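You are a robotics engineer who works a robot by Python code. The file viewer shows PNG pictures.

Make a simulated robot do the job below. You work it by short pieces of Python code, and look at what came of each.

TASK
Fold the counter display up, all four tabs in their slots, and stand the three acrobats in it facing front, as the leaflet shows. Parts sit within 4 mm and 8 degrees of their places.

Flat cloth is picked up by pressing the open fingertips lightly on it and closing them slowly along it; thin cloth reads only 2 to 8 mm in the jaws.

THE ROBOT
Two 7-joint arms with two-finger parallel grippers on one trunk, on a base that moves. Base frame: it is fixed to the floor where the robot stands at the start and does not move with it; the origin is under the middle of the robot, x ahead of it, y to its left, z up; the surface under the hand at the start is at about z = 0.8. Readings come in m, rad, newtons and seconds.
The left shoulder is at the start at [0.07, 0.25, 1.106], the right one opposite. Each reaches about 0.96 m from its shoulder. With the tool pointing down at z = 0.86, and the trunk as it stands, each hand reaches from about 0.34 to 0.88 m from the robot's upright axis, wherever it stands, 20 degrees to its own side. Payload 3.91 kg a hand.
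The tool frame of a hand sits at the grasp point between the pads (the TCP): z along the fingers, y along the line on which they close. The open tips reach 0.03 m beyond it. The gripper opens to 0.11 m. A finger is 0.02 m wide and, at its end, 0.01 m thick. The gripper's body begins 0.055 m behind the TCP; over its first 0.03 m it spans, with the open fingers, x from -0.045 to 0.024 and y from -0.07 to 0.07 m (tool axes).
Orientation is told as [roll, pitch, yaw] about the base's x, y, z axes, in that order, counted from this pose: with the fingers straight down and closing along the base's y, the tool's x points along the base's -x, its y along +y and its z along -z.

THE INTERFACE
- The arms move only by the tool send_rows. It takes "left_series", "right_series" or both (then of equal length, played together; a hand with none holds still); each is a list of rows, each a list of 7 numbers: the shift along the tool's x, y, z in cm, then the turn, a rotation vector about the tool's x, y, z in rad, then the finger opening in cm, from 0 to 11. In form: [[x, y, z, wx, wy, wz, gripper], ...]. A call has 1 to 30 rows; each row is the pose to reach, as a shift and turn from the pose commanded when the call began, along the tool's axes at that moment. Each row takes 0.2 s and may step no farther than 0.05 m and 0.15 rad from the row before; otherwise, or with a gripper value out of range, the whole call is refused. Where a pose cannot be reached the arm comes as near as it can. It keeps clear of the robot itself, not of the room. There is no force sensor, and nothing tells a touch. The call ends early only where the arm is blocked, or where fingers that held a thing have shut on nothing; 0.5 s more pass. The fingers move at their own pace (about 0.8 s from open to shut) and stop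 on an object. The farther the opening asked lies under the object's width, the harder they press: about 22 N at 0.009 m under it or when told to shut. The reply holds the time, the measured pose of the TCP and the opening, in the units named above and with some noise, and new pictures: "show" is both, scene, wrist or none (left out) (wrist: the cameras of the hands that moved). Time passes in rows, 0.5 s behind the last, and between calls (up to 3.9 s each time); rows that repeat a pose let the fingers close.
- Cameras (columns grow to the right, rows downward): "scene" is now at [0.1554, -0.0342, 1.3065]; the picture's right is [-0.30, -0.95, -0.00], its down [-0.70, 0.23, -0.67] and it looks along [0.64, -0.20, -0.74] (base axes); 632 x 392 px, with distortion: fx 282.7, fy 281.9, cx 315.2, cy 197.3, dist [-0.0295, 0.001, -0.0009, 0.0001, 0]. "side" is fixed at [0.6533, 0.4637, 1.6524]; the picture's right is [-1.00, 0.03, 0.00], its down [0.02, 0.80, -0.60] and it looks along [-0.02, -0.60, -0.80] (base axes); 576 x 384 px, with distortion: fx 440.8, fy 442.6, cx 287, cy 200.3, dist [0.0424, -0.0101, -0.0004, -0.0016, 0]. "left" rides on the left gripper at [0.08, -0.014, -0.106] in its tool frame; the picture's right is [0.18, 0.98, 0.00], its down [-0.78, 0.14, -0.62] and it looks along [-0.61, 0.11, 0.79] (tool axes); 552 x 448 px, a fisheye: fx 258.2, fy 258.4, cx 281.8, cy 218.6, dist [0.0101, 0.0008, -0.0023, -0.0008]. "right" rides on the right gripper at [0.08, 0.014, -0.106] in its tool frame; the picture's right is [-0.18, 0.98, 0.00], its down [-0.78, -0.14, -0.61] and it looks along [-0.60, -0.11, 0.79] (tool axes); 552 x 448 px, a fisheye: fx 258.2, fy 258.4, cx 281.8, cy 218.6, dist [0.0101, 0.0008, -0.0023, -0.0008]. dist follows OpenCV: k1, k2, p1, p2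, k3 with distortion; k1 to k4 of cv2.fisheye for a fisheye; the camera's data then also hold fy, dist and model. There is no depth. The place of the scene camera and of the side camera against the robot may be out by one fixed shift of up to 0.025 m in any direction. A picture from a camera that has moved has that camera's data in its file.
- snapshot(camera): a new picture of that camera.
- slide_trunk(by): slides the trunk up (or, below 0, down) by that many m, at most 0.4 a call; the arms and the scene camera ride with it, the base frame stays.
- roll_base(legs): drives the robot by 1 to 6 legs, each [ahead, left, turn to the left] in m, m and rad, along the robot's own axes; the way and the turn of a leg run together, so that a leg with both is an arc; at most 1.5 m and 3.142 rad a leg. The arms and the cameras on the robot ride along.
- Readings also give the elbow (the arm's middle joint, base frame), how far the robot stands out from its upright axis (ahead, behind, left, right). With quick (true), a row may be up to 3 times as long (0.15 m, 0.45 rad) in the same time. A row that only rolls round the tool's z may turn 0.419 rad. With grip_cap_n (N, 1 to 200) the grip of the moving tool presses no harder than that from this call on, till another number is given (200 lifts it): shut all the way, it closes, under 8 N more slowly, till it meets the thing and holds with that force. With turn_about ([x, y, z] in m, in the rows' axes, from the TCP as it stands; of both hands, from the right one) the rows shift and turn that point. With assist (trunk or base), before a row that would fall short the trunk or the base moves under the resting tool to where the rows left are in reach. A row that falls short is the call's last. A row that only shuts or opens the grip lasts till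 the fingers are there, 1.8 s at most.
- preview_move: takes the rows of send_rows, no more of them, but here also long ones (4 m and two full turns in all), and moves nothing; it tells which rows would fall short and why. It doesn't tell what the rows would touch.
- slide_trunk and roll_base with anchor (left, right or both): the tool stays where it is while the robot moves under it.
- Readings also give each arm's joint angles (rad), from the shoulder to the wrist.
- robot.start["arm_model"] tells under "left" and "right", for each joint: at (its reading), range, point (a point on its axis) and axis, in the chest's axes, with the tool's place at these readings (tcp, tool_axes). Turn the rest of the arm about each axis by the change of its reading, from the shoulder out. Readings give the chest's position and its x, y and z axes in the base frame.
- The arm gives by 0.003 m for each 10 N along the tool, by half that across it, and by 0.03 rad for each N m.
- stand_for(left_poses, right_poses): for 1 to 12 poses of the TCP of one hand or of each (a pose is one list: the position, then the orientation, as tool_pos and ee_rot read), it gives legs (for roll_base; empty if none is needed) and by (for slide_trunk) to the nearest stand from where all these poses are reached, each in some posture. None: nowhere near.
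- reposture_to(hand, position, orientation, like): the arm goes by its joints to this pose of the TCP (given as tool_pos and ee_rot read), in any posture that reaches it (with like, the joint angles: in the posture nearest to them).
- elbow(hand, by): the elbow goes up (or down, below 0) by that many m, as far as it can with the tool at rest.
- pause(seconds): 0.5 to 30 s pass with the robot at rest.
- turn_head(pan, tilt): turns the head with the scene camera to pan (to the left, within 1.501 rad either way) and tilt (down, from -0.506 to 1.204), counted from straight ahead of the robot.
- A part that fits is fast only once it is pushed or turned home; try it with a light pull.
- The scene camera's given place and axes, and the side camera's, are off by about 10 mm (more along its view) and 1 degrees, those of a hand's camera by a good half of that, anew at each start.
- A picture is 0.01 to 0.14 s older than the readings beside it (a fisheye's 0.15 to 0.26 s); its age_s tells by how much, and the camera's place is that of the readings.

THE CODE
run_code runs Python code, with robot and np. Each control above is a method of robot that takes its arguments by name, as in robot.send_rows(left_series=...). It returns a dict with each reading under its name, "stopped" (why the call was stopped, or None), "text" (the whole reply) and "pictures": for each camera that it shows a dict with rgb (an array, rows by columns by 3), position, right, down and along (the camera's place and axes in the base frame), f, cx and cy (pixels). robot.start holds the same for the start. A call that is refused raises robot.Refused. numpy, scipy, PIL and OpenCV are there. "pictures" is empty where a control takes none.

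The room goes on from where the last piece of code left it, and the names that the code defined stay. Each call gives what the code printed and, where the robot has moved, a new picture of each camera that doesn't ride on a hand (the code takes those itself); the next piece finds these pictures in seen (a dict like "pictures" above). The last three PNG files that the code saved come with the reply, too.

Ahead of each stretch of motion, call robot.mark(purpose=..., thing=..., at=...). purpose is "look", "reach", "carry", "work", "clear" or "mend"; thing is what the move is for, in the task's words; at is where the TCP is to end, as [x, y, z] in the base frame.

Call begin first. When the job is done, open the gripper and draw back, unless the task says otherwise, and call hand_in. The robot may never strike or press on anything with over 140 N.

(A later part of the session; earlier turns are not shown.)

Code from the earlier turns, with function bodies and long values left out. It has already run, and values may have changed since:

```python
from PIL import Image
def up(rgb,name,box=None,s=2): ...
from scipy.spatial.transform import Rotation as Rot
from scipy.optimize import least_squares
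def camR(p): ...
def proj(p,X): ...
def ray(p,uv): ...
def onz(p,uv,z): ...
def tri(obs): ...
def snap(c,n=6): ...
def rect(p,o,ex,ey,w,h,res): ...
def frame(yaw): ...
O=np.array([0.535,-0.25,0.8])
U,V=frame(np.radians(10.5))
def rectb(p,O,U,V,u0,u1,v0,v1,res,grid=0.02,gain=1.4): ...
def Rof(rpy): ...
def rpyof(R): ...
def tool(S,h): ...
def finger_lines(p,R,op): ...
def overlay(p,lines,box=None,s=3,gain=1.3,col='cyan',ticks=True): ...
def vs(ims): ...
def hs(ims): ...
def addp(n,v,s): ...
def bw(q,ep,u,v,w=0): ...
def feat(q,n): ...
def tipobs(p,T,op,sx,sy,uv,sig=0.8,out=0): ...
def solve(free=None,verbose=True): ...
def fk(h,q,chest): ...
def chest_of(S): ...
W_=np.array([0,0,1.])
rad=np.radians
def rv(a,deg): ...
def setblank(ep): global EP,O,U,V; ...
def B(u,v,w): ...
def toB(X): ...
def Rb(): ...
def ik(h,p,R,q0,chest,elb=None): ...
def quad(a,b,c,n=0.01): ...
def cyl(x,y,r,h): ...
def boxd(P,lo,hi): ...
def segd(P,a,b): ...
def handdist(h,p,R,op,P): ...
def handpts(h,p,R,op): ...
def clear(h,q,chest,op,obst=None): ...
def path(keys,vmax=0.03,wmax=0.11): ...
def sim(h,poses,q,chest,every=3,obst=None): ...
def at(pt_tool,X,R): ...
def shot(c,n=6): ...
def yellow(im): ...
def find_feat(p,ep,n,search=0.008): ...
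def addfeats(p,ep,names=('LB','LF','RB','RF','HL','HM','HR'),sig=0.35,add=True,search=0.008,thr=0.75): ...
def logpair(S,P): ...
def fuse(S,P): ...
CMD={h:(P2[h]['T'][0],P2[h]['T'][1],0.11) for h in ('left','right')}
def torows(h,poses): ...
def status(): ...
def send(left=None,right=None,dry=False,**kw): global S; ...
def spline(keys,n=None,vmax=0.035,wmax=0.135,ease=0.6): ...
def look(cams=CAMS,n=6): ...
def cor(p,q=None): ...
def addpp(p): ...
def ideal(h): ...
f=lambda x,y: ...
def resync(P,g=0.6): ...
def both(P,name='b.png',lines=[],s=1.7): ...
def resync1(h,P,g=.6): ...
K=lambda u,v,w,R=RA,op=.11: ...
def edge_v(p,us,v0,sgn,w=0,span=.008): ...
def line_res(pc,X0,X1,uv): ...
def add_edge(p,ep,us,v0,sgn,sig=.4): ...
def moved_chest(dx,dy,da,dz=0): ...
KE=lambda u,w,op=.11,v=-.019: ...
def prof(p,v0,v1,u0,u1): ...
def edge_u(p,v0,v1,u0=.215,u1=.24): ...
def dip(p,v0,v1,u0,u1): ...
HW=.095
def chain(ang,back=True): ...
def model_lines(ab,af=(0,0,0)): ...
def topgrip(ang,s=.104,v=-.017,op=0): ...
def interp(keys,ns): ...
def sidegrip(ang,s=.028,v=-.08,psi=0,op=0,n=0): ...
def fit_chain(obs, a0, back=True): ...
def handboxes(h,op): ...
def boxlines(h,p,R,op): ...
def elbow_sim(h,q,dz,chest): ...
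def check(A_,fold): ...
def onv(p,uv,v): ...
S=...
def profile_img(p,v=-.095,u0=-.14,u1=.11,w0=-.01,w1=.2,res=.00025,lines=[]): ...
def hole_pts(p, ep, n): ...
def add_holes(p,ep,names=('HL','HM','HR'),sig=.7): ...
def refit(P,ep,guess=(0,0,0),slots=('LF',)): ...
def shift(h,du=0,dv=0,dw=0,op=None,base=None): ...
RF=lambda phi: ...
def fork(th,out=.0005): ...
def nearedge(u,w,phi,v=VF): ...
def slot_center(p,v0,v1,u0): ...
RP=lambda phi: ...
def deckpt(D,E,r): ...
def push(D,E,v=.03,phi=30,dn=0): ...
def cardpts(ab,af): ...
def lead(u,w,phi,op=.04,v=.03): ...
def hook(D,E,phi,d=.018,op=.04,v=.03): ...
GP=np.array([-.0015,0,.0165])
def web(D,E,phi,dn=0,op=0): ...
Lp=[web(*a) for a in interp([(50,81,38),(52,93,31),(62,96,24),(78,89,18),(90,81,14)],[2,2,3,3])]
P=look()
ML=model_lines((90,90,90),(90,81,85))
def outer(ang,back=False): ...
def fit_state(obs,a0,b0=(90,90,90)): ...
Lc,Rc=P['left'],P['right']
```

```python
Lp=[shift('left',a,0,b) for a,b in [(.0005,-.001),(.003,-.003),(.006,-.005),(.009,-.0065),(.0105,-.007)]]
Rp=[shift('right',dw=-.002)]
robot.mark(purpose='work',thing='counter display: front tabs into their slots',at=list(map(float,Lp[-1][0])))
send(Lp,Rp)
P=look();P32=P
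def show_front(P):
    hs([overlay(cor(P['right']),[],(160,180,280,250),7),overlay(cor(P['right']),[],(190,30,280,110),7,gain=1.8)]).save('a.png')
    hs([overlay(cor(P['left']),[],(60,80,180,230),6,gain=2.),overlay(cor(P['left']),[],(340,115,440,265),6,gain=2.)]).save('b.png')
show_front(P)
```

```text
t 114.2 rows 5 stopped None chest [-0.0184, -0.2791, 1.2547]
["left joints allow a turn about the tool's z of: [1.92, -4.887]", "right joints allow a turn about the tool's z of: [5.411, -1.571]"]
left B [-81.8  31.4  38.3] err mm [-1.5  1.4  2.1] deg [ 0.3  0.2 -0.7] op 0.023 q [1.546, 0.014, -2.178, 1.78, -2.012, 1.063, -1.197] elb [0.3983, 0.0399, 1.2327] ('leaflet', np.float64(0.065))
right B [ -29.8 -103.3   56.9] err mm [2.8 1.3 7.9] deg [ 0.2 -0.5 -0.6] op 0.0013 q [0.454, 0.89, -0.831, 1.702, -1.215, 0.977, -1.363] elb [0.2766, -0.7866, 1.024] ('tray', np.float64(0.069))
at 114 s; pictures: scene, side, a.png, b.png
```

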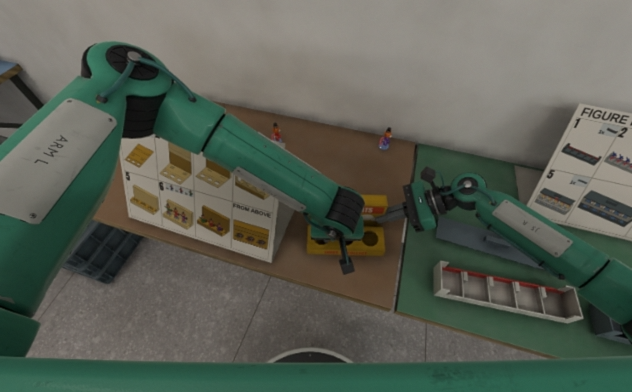

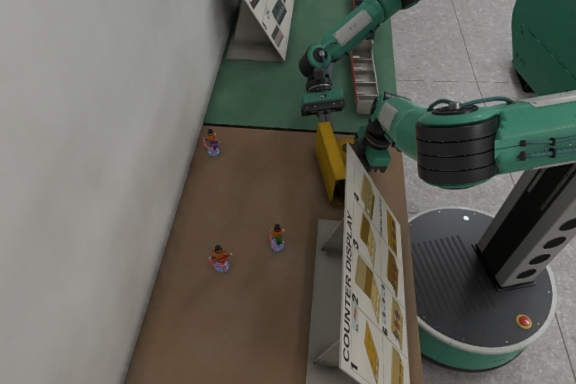

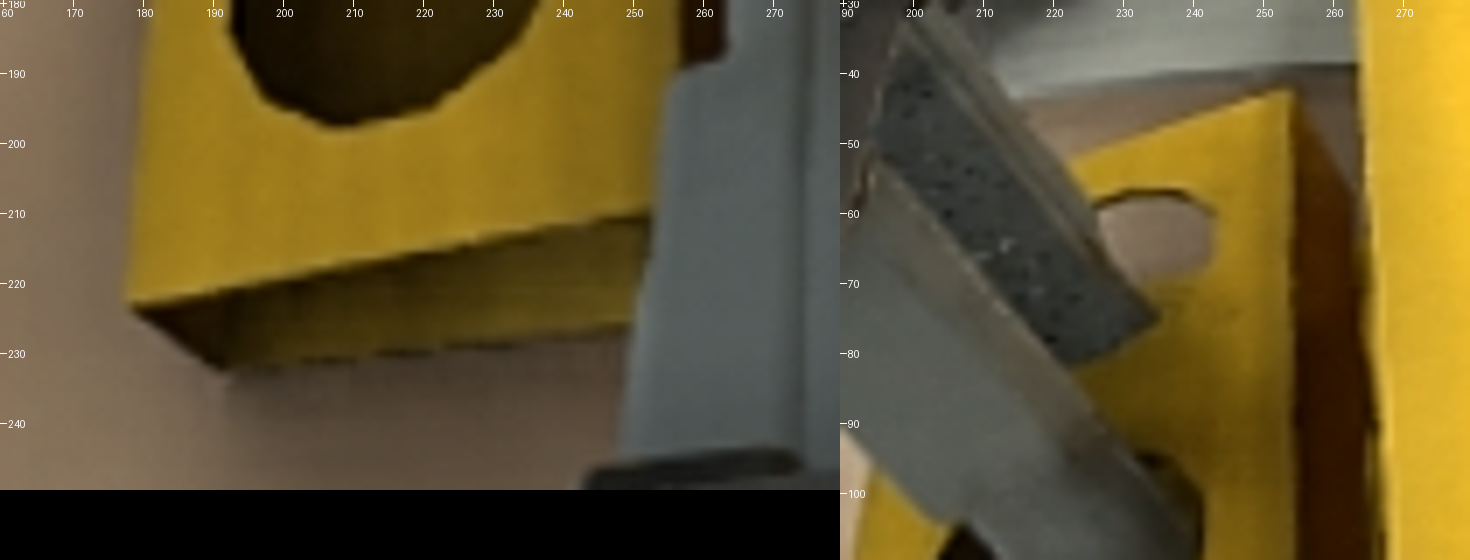

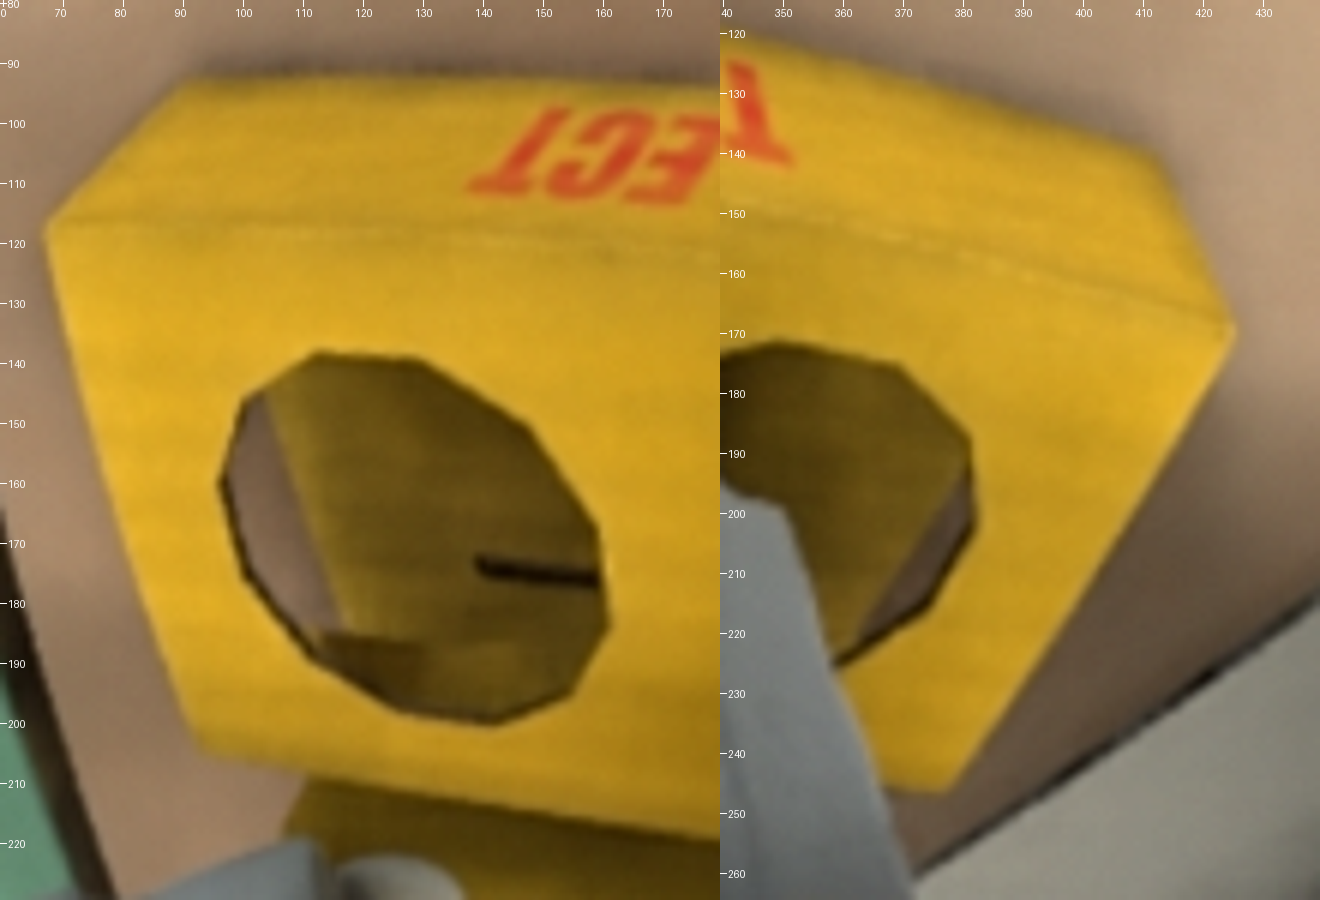

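```python
Lc,Rc=P['left'],P['right']
x=fit_state([(Rc,'E',-HW,(177.5,223)),(Rc,'D',-HW,(191.5,232.8)),(Rc,'F',HW,(254,42.3)),
 (Lc,'E',-HW,(67,117.5)),(Lc,'D',-HW,(91,92.8)),(Lc,'F',-HW,(92.8,204)),(Lc,'E',HW,(425.6,169.6)),(Lc,'D',HW,(412,140.5)),(Lc,'F',HW,(377,246.3)),(Lc,(-.054,0),-.072,(138.5,173.8))],np.array([90,83,85.5]))
c=chain(x[:3],False);print(c*1000)
```

```text
DEF [92.6 80.2 83.4] shift [ 3.7  1.4 -0.1] rot [-0.   0.  -1.4] ABC [90. 90. 90.] camdiff [ 1.3 -0.3 -0.6]
[ 0.3  0.3  0.   0.   0.5 -0.2 -0.3 -0.7 -0.5 -0.1  0.3  0.5  0.2 -0.
  0.3  0.1 -0.1 -0.2  0.3  0.3]
tip [-48.1236   8.9513]
[[-116.       -0.8   ]
 [-114.9371   22.676 ]
 [ -53.4336   30.5069]
 [ -48.1236    8.9513]]
at 114 s; pictures: none, as the robot has not moved
```

```python
Lp=[shift('left',a,0,b) for a,b in [(-.0015,-.001),(-.0028,-.0025),(-.003,-.0037)]]
send(Lp,None)
P=look();P33=P;show_front(P)
```

```text
t 115.1 rows 3 stopped None chest [-0.0181, -0.2802, 1.2549]
["left joints allow a turn about the tool's z of: [2.094, -4.887]"]
left B [-83.2  31.2  37.4] err mm [0.2 1.2 4.9] deg [ 0.1 -0.  -0.5] op 0.023 q [1.543, 0.014, -2.18, 1.784, -2.025, 1.063, -1.182] elb [0.396, 0.0429, 1.2331] ('leaflet', np.float64(0.066))
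right B [ -29.8 -103.2   56.9] err mm [2.7 1.4 7.9] deg [ 0.2 -0.5 -0.4] op 0.0015 q [0.456, 0.89, -0.831, 1.702, -1.213, 0.981, -1.365] elb [0.2766, -0.7866, 1.024] ('tray', np.float64(0.069))
at 115 s; pictures: scene, side, a.png, b.png
```

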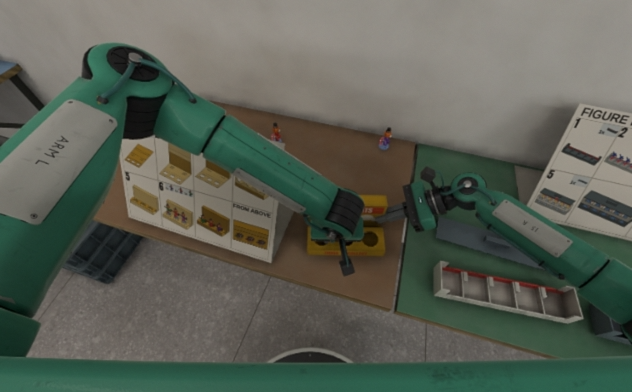

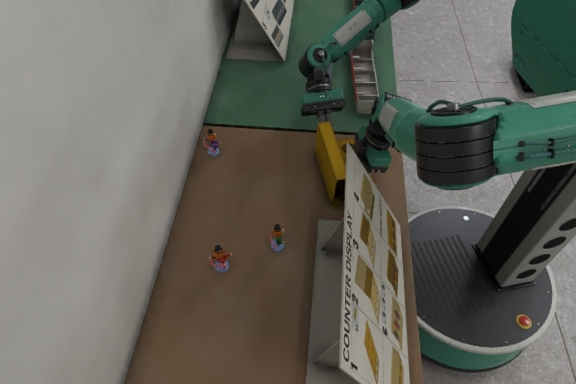

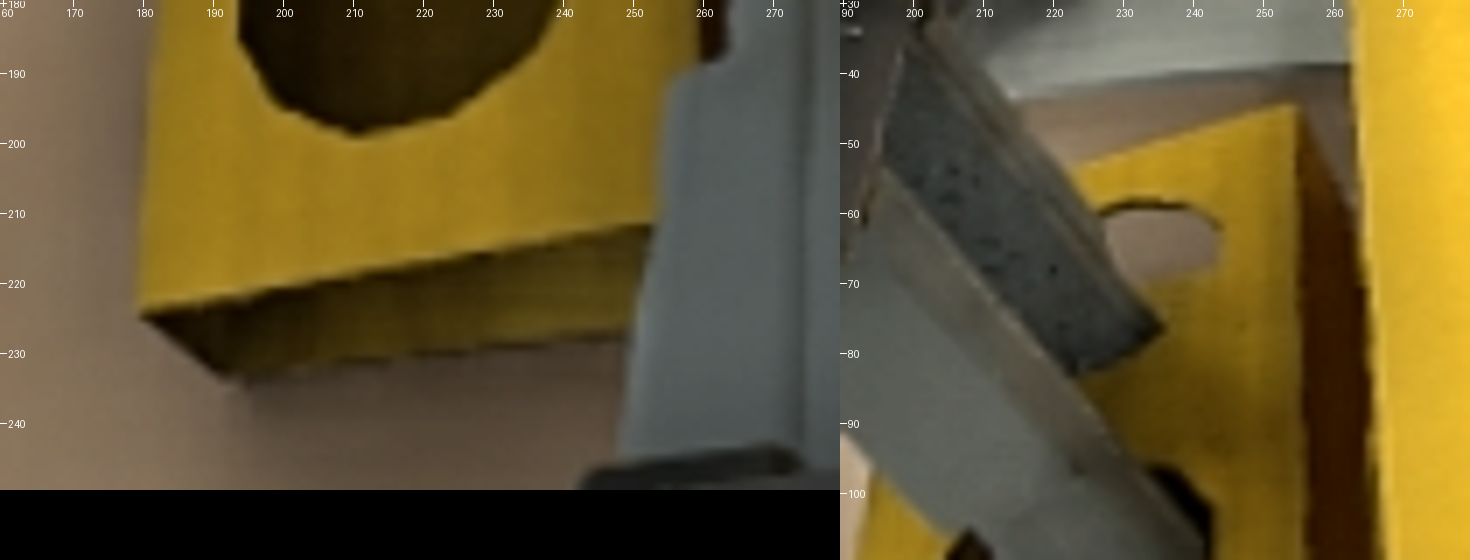

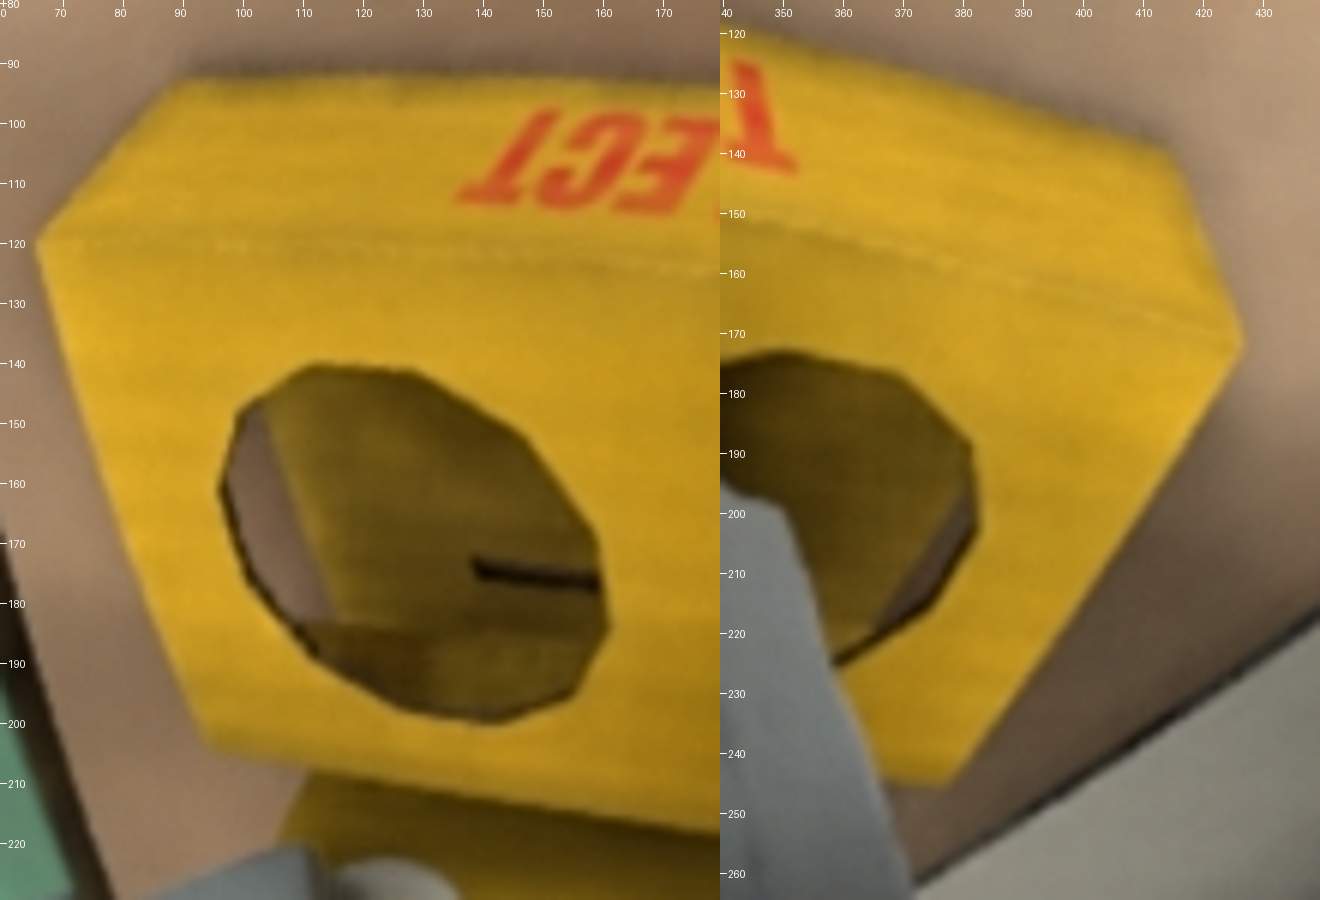

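```python
Lc,Rc=P['left'],P['right']
x=fit_state([(Rc,'E',-HW,(179,224.3)),(Rc,'D',-HW,(192.3,233.5)),(Rc,'F',HW,(254.6,44.2)),
 (Lc,'E',-HW,(65.5,119.7)),(Lc,'D',-HW,(89.5,92.8)),(Lc,'F',-HW,(93.8,203)),(Lc,'E',HW,(426.8,171.3)),(Lc,'D',HW,(414,139.8)),(Lc,'F',HW,(377.2,245.3)),(Lc,(-.054,0),-.072,(138,173.8))],np.array([90,83,85.]))
c=chain(x[:3],False);print(c*1000)
for Q in (P32,P33): p,R=Q['left']['T'];print(toB(p+R@GP))
```

```text
DEF [95.2 79.7 82.8] shift [ 2.1  1.1 -0.3] rot [ 0.1  0.  -0.7] ABC [90. 90. 90.] camdiff [-0.1 -1.1 -0.7]
[ 0.3  0.2 -0.6  0.5  0.1  0.1 -0.  -0.9 -0.5  0.1  0.7  0.6  0.1 -0.2
  0.4  0.4 -0.3 -0.   0.1  0.6]
tip [-47.3744   6.4914]
[[-116.       -0.8   ]
 [-113.8864   22.6048]
 [ -52.1371   28.1745]
 [ -47.3744    6.4914]]
[-0.076   0.0317  0.0231]
[-0.0775  0.0311  0.0213]
at 115 s; pictures: none, as the robot has not moved
```

```python
def turnL(du,dw,deg,base=None):
    c=base or CMD['left'];X=c[0]+c[1]@GP+U*du+W_*dw;R=rv(V,deg)@c[1];return at(GP,X,R),R,c[2]
Lp=[turnL(-.002,0,1.5),turnL(-.004,0,3.2),turnL(-.005,0,4.6),turnL(-.0052,0,5)]
send(Lp,None)
P=look();P34=P;show_front(P)
```

```text
t 116.2 rows 4 stopped None chest [-0.0179, -0.2805, 1.2548]
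["left joints allow a turn about the tool's z of: [1.745, -5.061]"]
left B [-86.2  30.4  36.2] err mm [1.  0.4 3.3] deg [-0. -1. -0.] op 0.023 q [1.534, 0.028, -2.161, 1.763, -1.941, 1.045, -1.25] elb [0.3947, 0.0493, 1.2296] ('leaflet', np.float64(0.059))
right B [ -30.1 -103.1   56.8] err mm [2.4 1.5 7.8] deg [ 0.3 -0.4 -0.2] op 0.0014 q [0.456, 0.888, -0.831, 1.7, -1.21, 0.984, -1.368] elb [0.2742, -0.7836, 1.0246] ('tray', np.float64(0.069))
at 116 s; pictures: scene, side, a.png, b.png
```

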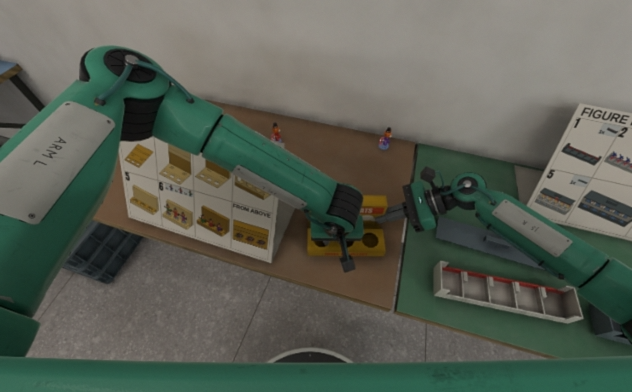

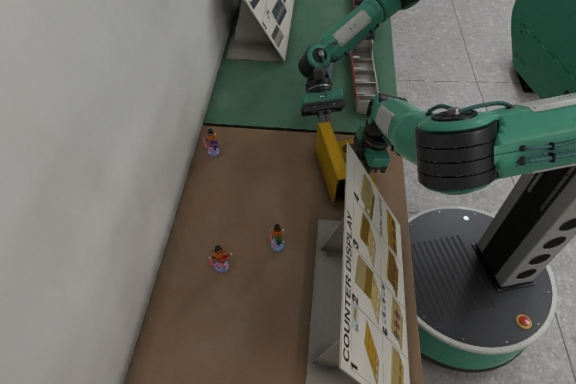

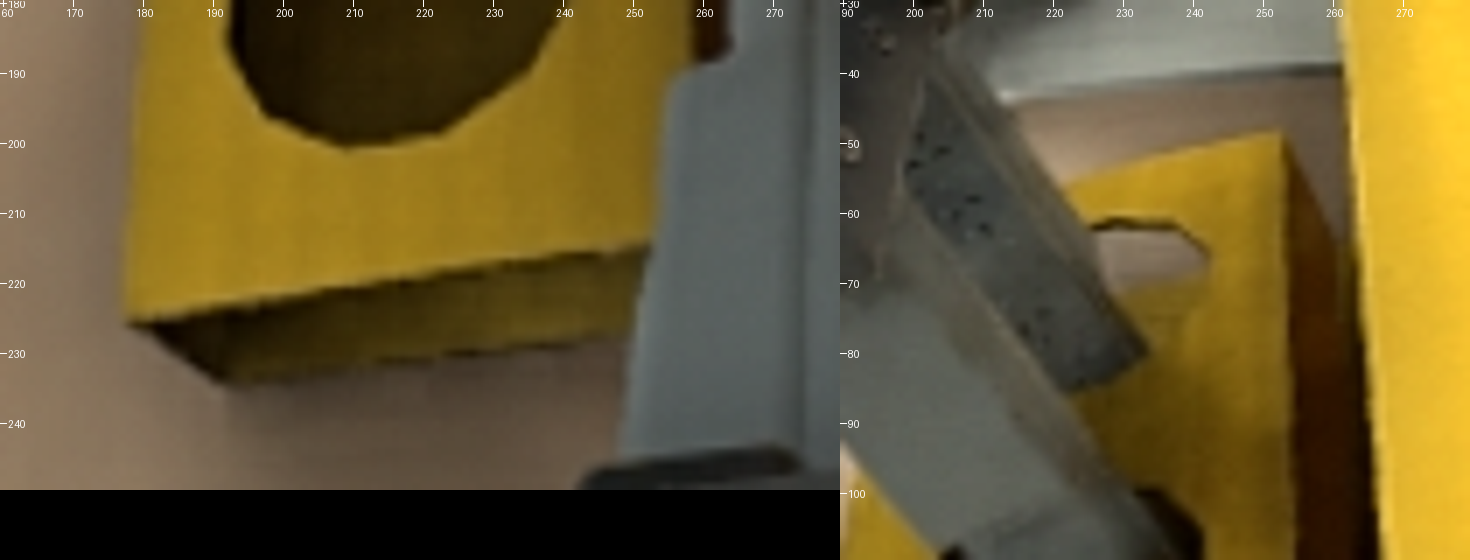

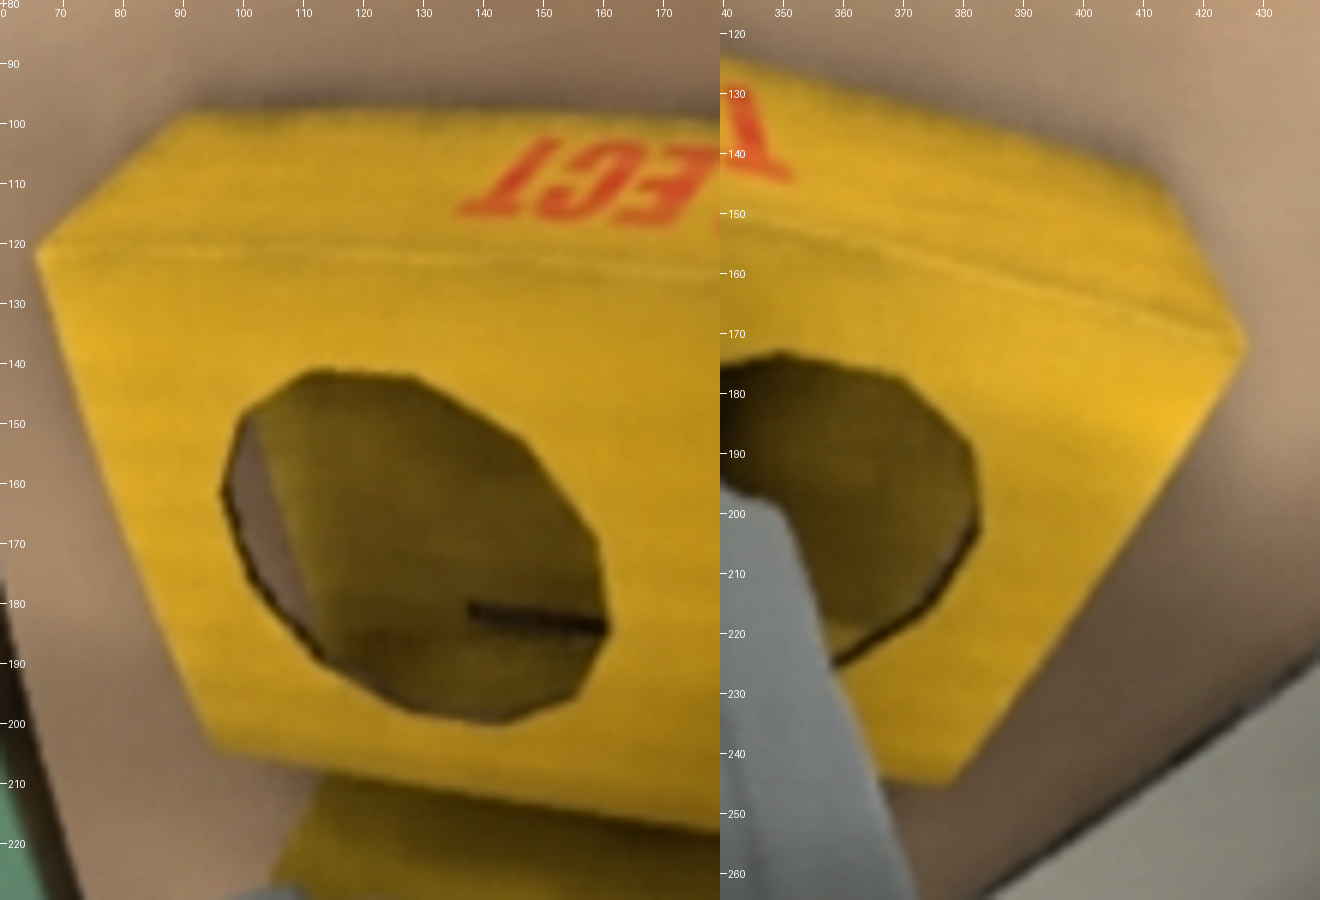

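```python
import inspect
status()
P35=look(('left','right','scene','side')) if True else None
show_front(P35)
```

```text
left B [-86.2  30.4  36.2] err mm [1.  0.4 3.3] deg [-0. -1. -0.] op 0.023 q [1.534, 0.028, -2.161, 1.763, -1.941, 1.045, -1.25] elb [0.3947, 0.0493, 1.2296] ('leaflet', np.float64(0.059))
right B [ -30.1 -103.1   56.8] err mm [2.4 1.5 7.8] deg [ 0.3 -0.4 -0.2] op 0.0014 q [0.456, 0.888, -0.831, 1.7, -1.21, 0.984, -1.368] elb [0.2742, -0.7836, 1.0246] ('tray', np.float64(0.069))
at 116 s; pictures: a.png, b.png
```

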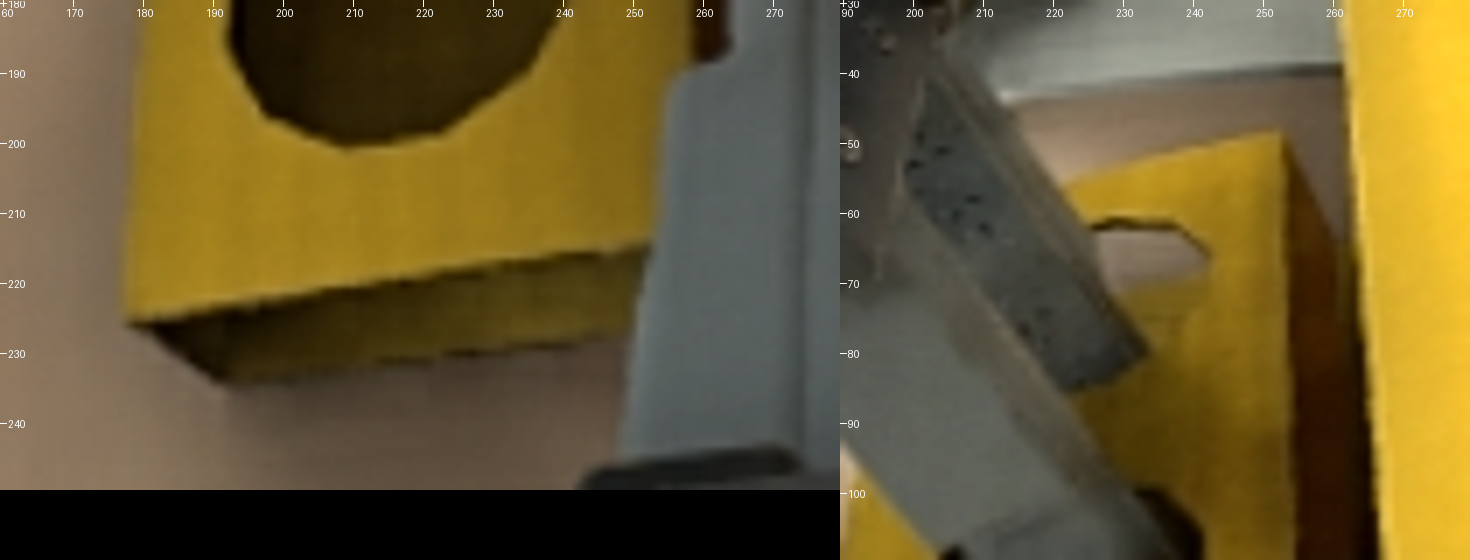

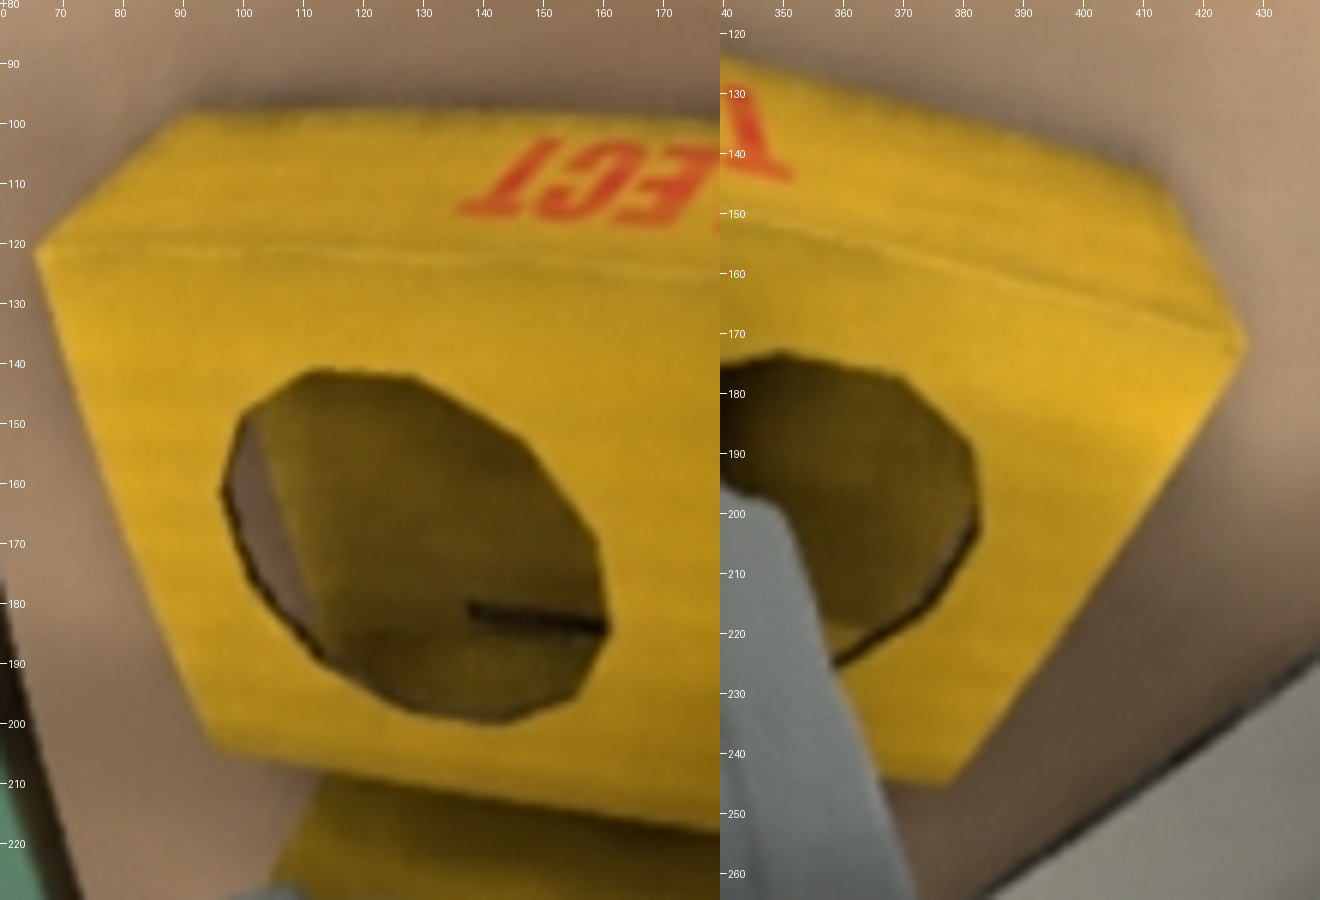

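```python
hs([overlay(cor(P35['left']),[],None,1.5),overlay(cor(P35['right']),[],None,1.5)]).save('a.png')
hs([overlay(cor(P35['left']),[],(100,165,170,205),12,gain=5.),overlay(cor(P35['left']),[],(340,195,390,235),12,gain=5.)]).save('b.png')
hs([overlay(cor(P35['scene']),[],None,1.3),overlay(cor(P35['side']),[],None,1.3)]).save('c.png')
```

```text
at 116 s; pictures: a.png, b.png, c.png
```

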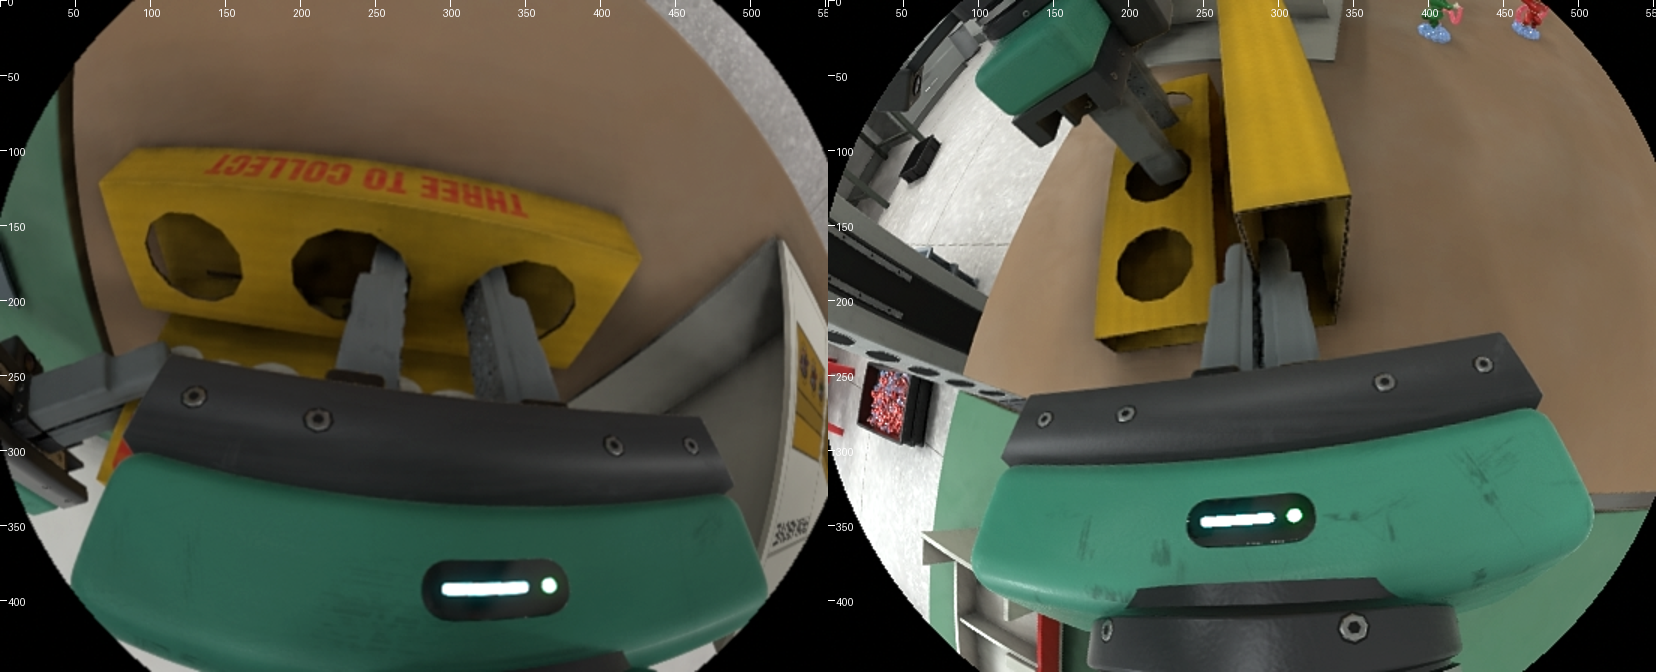

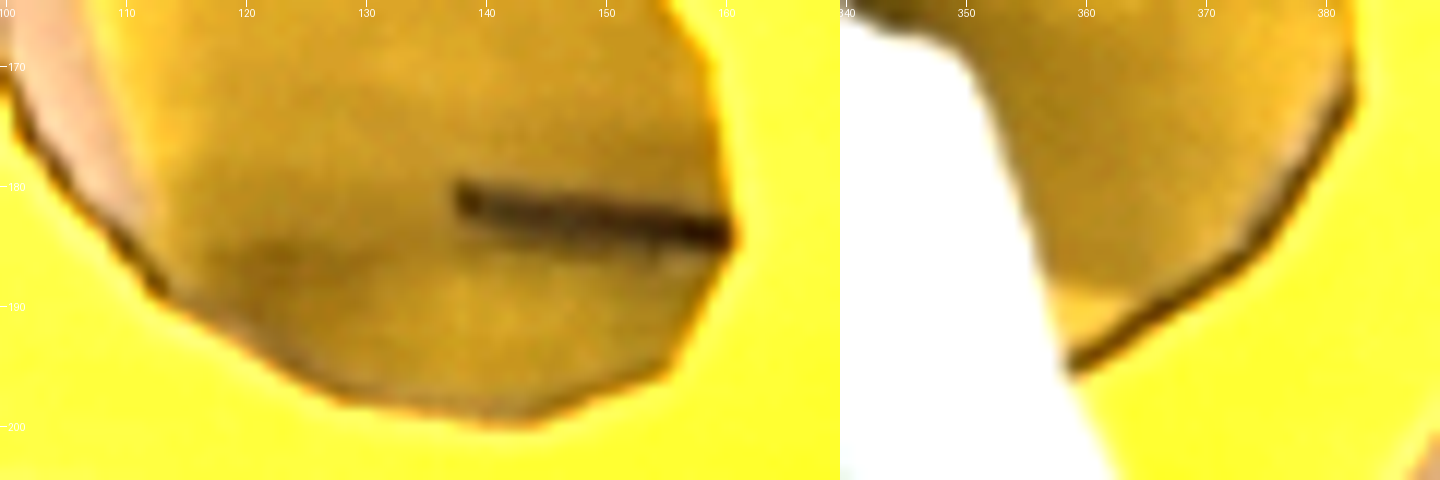

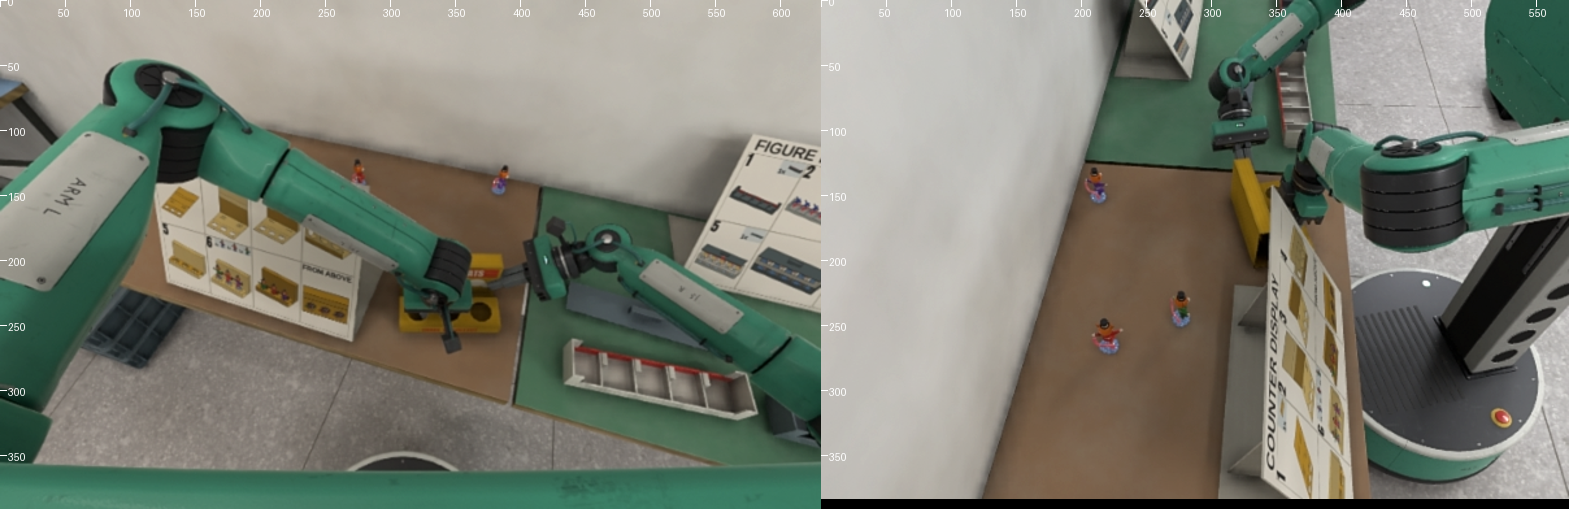

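```python
c0=CMD['left']
k1=turnL(-.0028,0,0.5,c0);k2=turnL(-.0032,-.0015,2,c0)
robot.mark(purpose='work',thing='front tabs of the counter display',at=[float(x) for x in k2[0]])
send(left=[turnL(-.0014,0,0.2,c0),k1,turnL(-.003,-.0008,1.3,c0),k2])
P36=look(('left','right'))
show_front(P36)
hs([overlay(cor(P35['left']),[],(100,165,170,205),12,gain=5.),overlay(cor(P36['left']),[],(100,165,170,205),12,gain=5.)]).save('c.png')
```

```text
t 117.3 rows 4 stopped None chest [-0.0181, -0.2807, 1.2549]
["left joints allow a turn about the tool's z of: [1.745, -5.061]"]
left B [-88.8  30.4  34.2] err mm [1.  0.4 2.7] deg [-0.2 -1.   0.2] op 0.023 q [1.527, 0.035, -2.154, 1.756, -1.904, 1.038, -1.278] elb [0.3948, 0.0506, 1.2263] ('leaflet', np.float64(0.057))
right B [ -30.2 -103.    56.9] err mm [2.3 1.6 7.9] deg [ 0.3 -0.5 -0.3] op 0.0014 q [0.457, 0.888, -0.833, 1.698, -1.211, 0.988, -1.368] elb [0.2742, -0.7836, 1.0246] ('tray', np.float64(0.068))
at 117 s; pictures: scene, side, a.png, b.png, c.png
```

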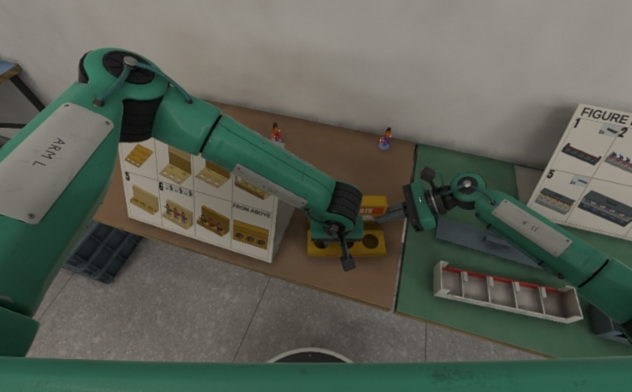

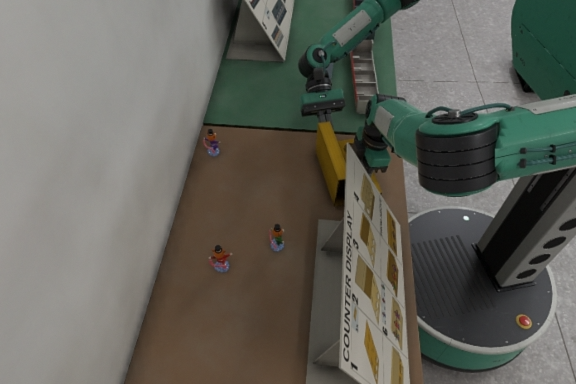

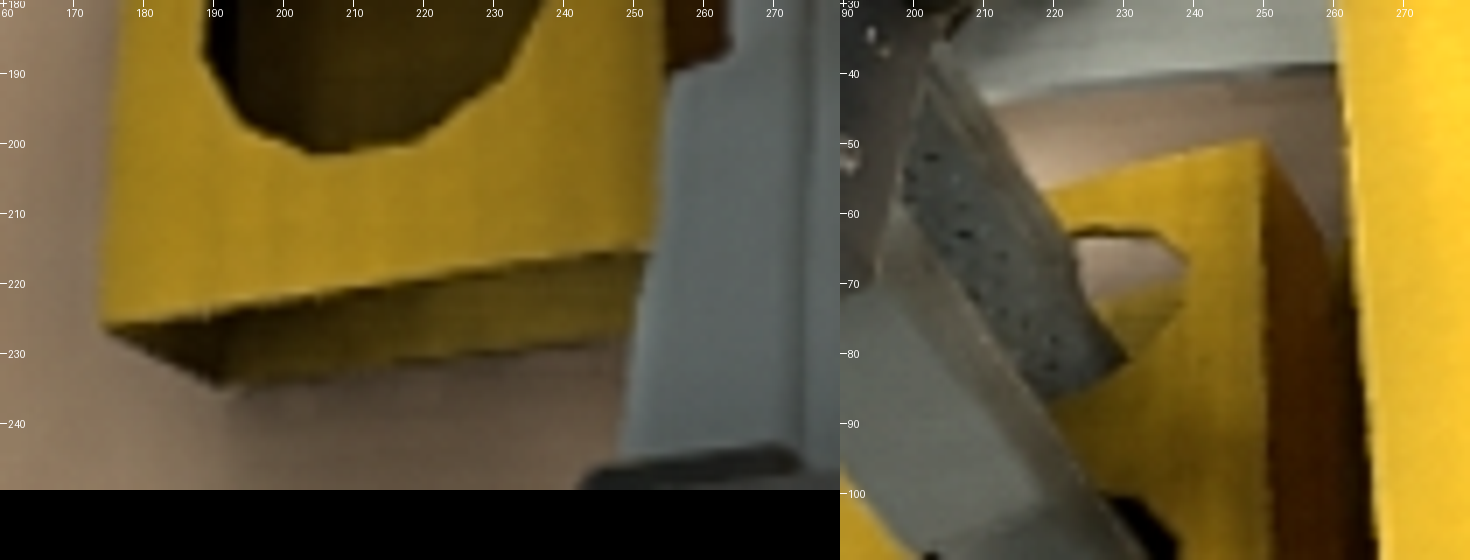

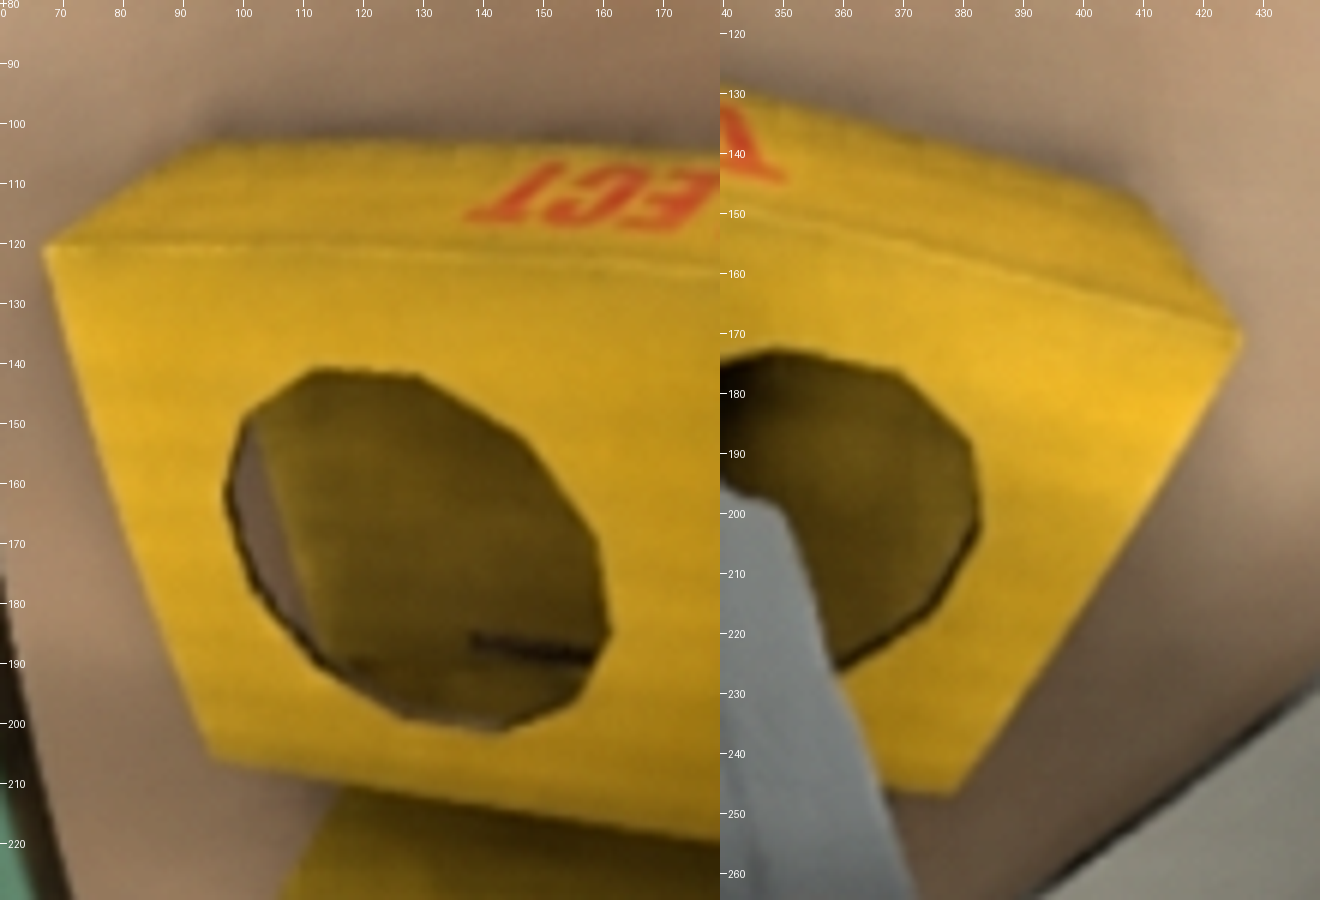

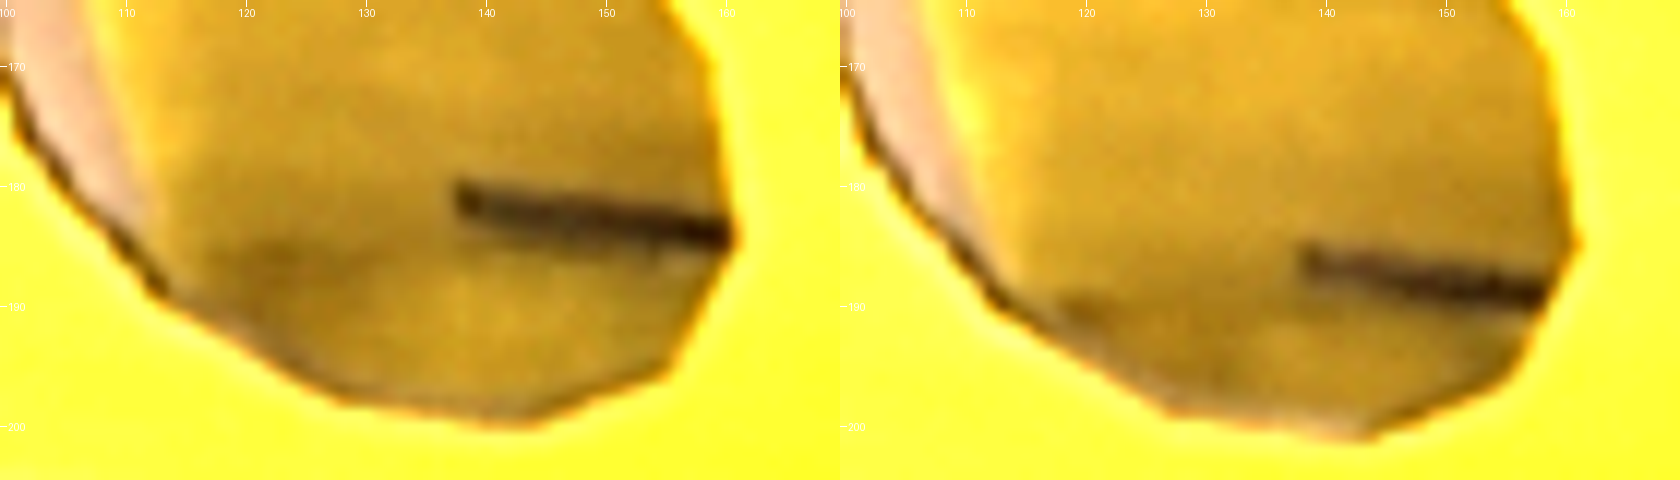

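```python
a=[overlay(cor(P['right']),[],(235,40,275,110),12,gain=3.5) for P in (P35,P36)]
b=[overlay(cor(P['right']),[],(240,120,280,195),11,gain=5.) for P in (P35,P36)]
hs(a+b).save('a.png')
for P in (P33,P35,P36):
    p=cor(P['left'])
    # brightness along u across slot on the base plane
    us=np.arange(-.062,-.040,.0005)
    from scipy.ndimage import map_coordinates
    g=p['rgb'].astype(float).mean(2)
    out=[]
    for u in us:
        uv=proj(p,np.array([B(u,v,0) for v in np.linspace(-.068,-.060,9)]))
        out.append(map_coordinates(g,[uv[:,1],uv[:,0]],order=1).mean())
    print(np.round(us[::4]*1000,1));print(np.round(out).astype(int))
    print('cam',toB(p['position']))
ims=[Image.fromarray(rectb(cor(P['left']),O,U,V,-.075,-.035,-.1,-.03,.0001,.005,5.)) for P in (P35,P36)]
ims2=[Image.fromarray(rectb(cor(P['left']),O,U,V,-.075,-.035,-.04,.03,.0001,.005,8.)) for P in (P35,P36)]
vs([hs(ims),hs(ims2)]).save('b.png')
```

```text
[-62. -60. -58. -56. -54. -52. -50. -48. -46. -44. -42.]
[31 30 29 29 29 29 29 29 29 29 29 28 25 21 17 13  9  7  9 12 17 20 23 23
 23 23 23 22 22 21 21 21 21 21 21 22 24 25 27 28 28 28 28 28]
cam [-0.1758  0.0136  0.1167]
[-62. -60. -58. -56. -54. -52. -50. -48. -46. -44. -42.]
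[26 26 25 25 24 24 23 23 23 23 23 23 22 20 16 13 11 10 10 11 12 14 15 17
 19 21 22 22 23 23 24 24 24 24 24 24 24 25 25 25 25 26 27 29]
cam [-0.1719  0.0119  0.1224]
[-62. -60. -58. -56. -54. -52. -50. -48. -46. -44. -42.]
[25 25 25 25 25 25 24 23 21 18 15 13 12 11 12 14 16 17 19 20 21 21 21 22
 22 22 22 22 22 23 25 27 30 33 35 39 41 45 49 50 51 51 51 50]
cam [-0.1727  0.0125  0.1236]
at 117 s; pictures: a.png, b.png
```

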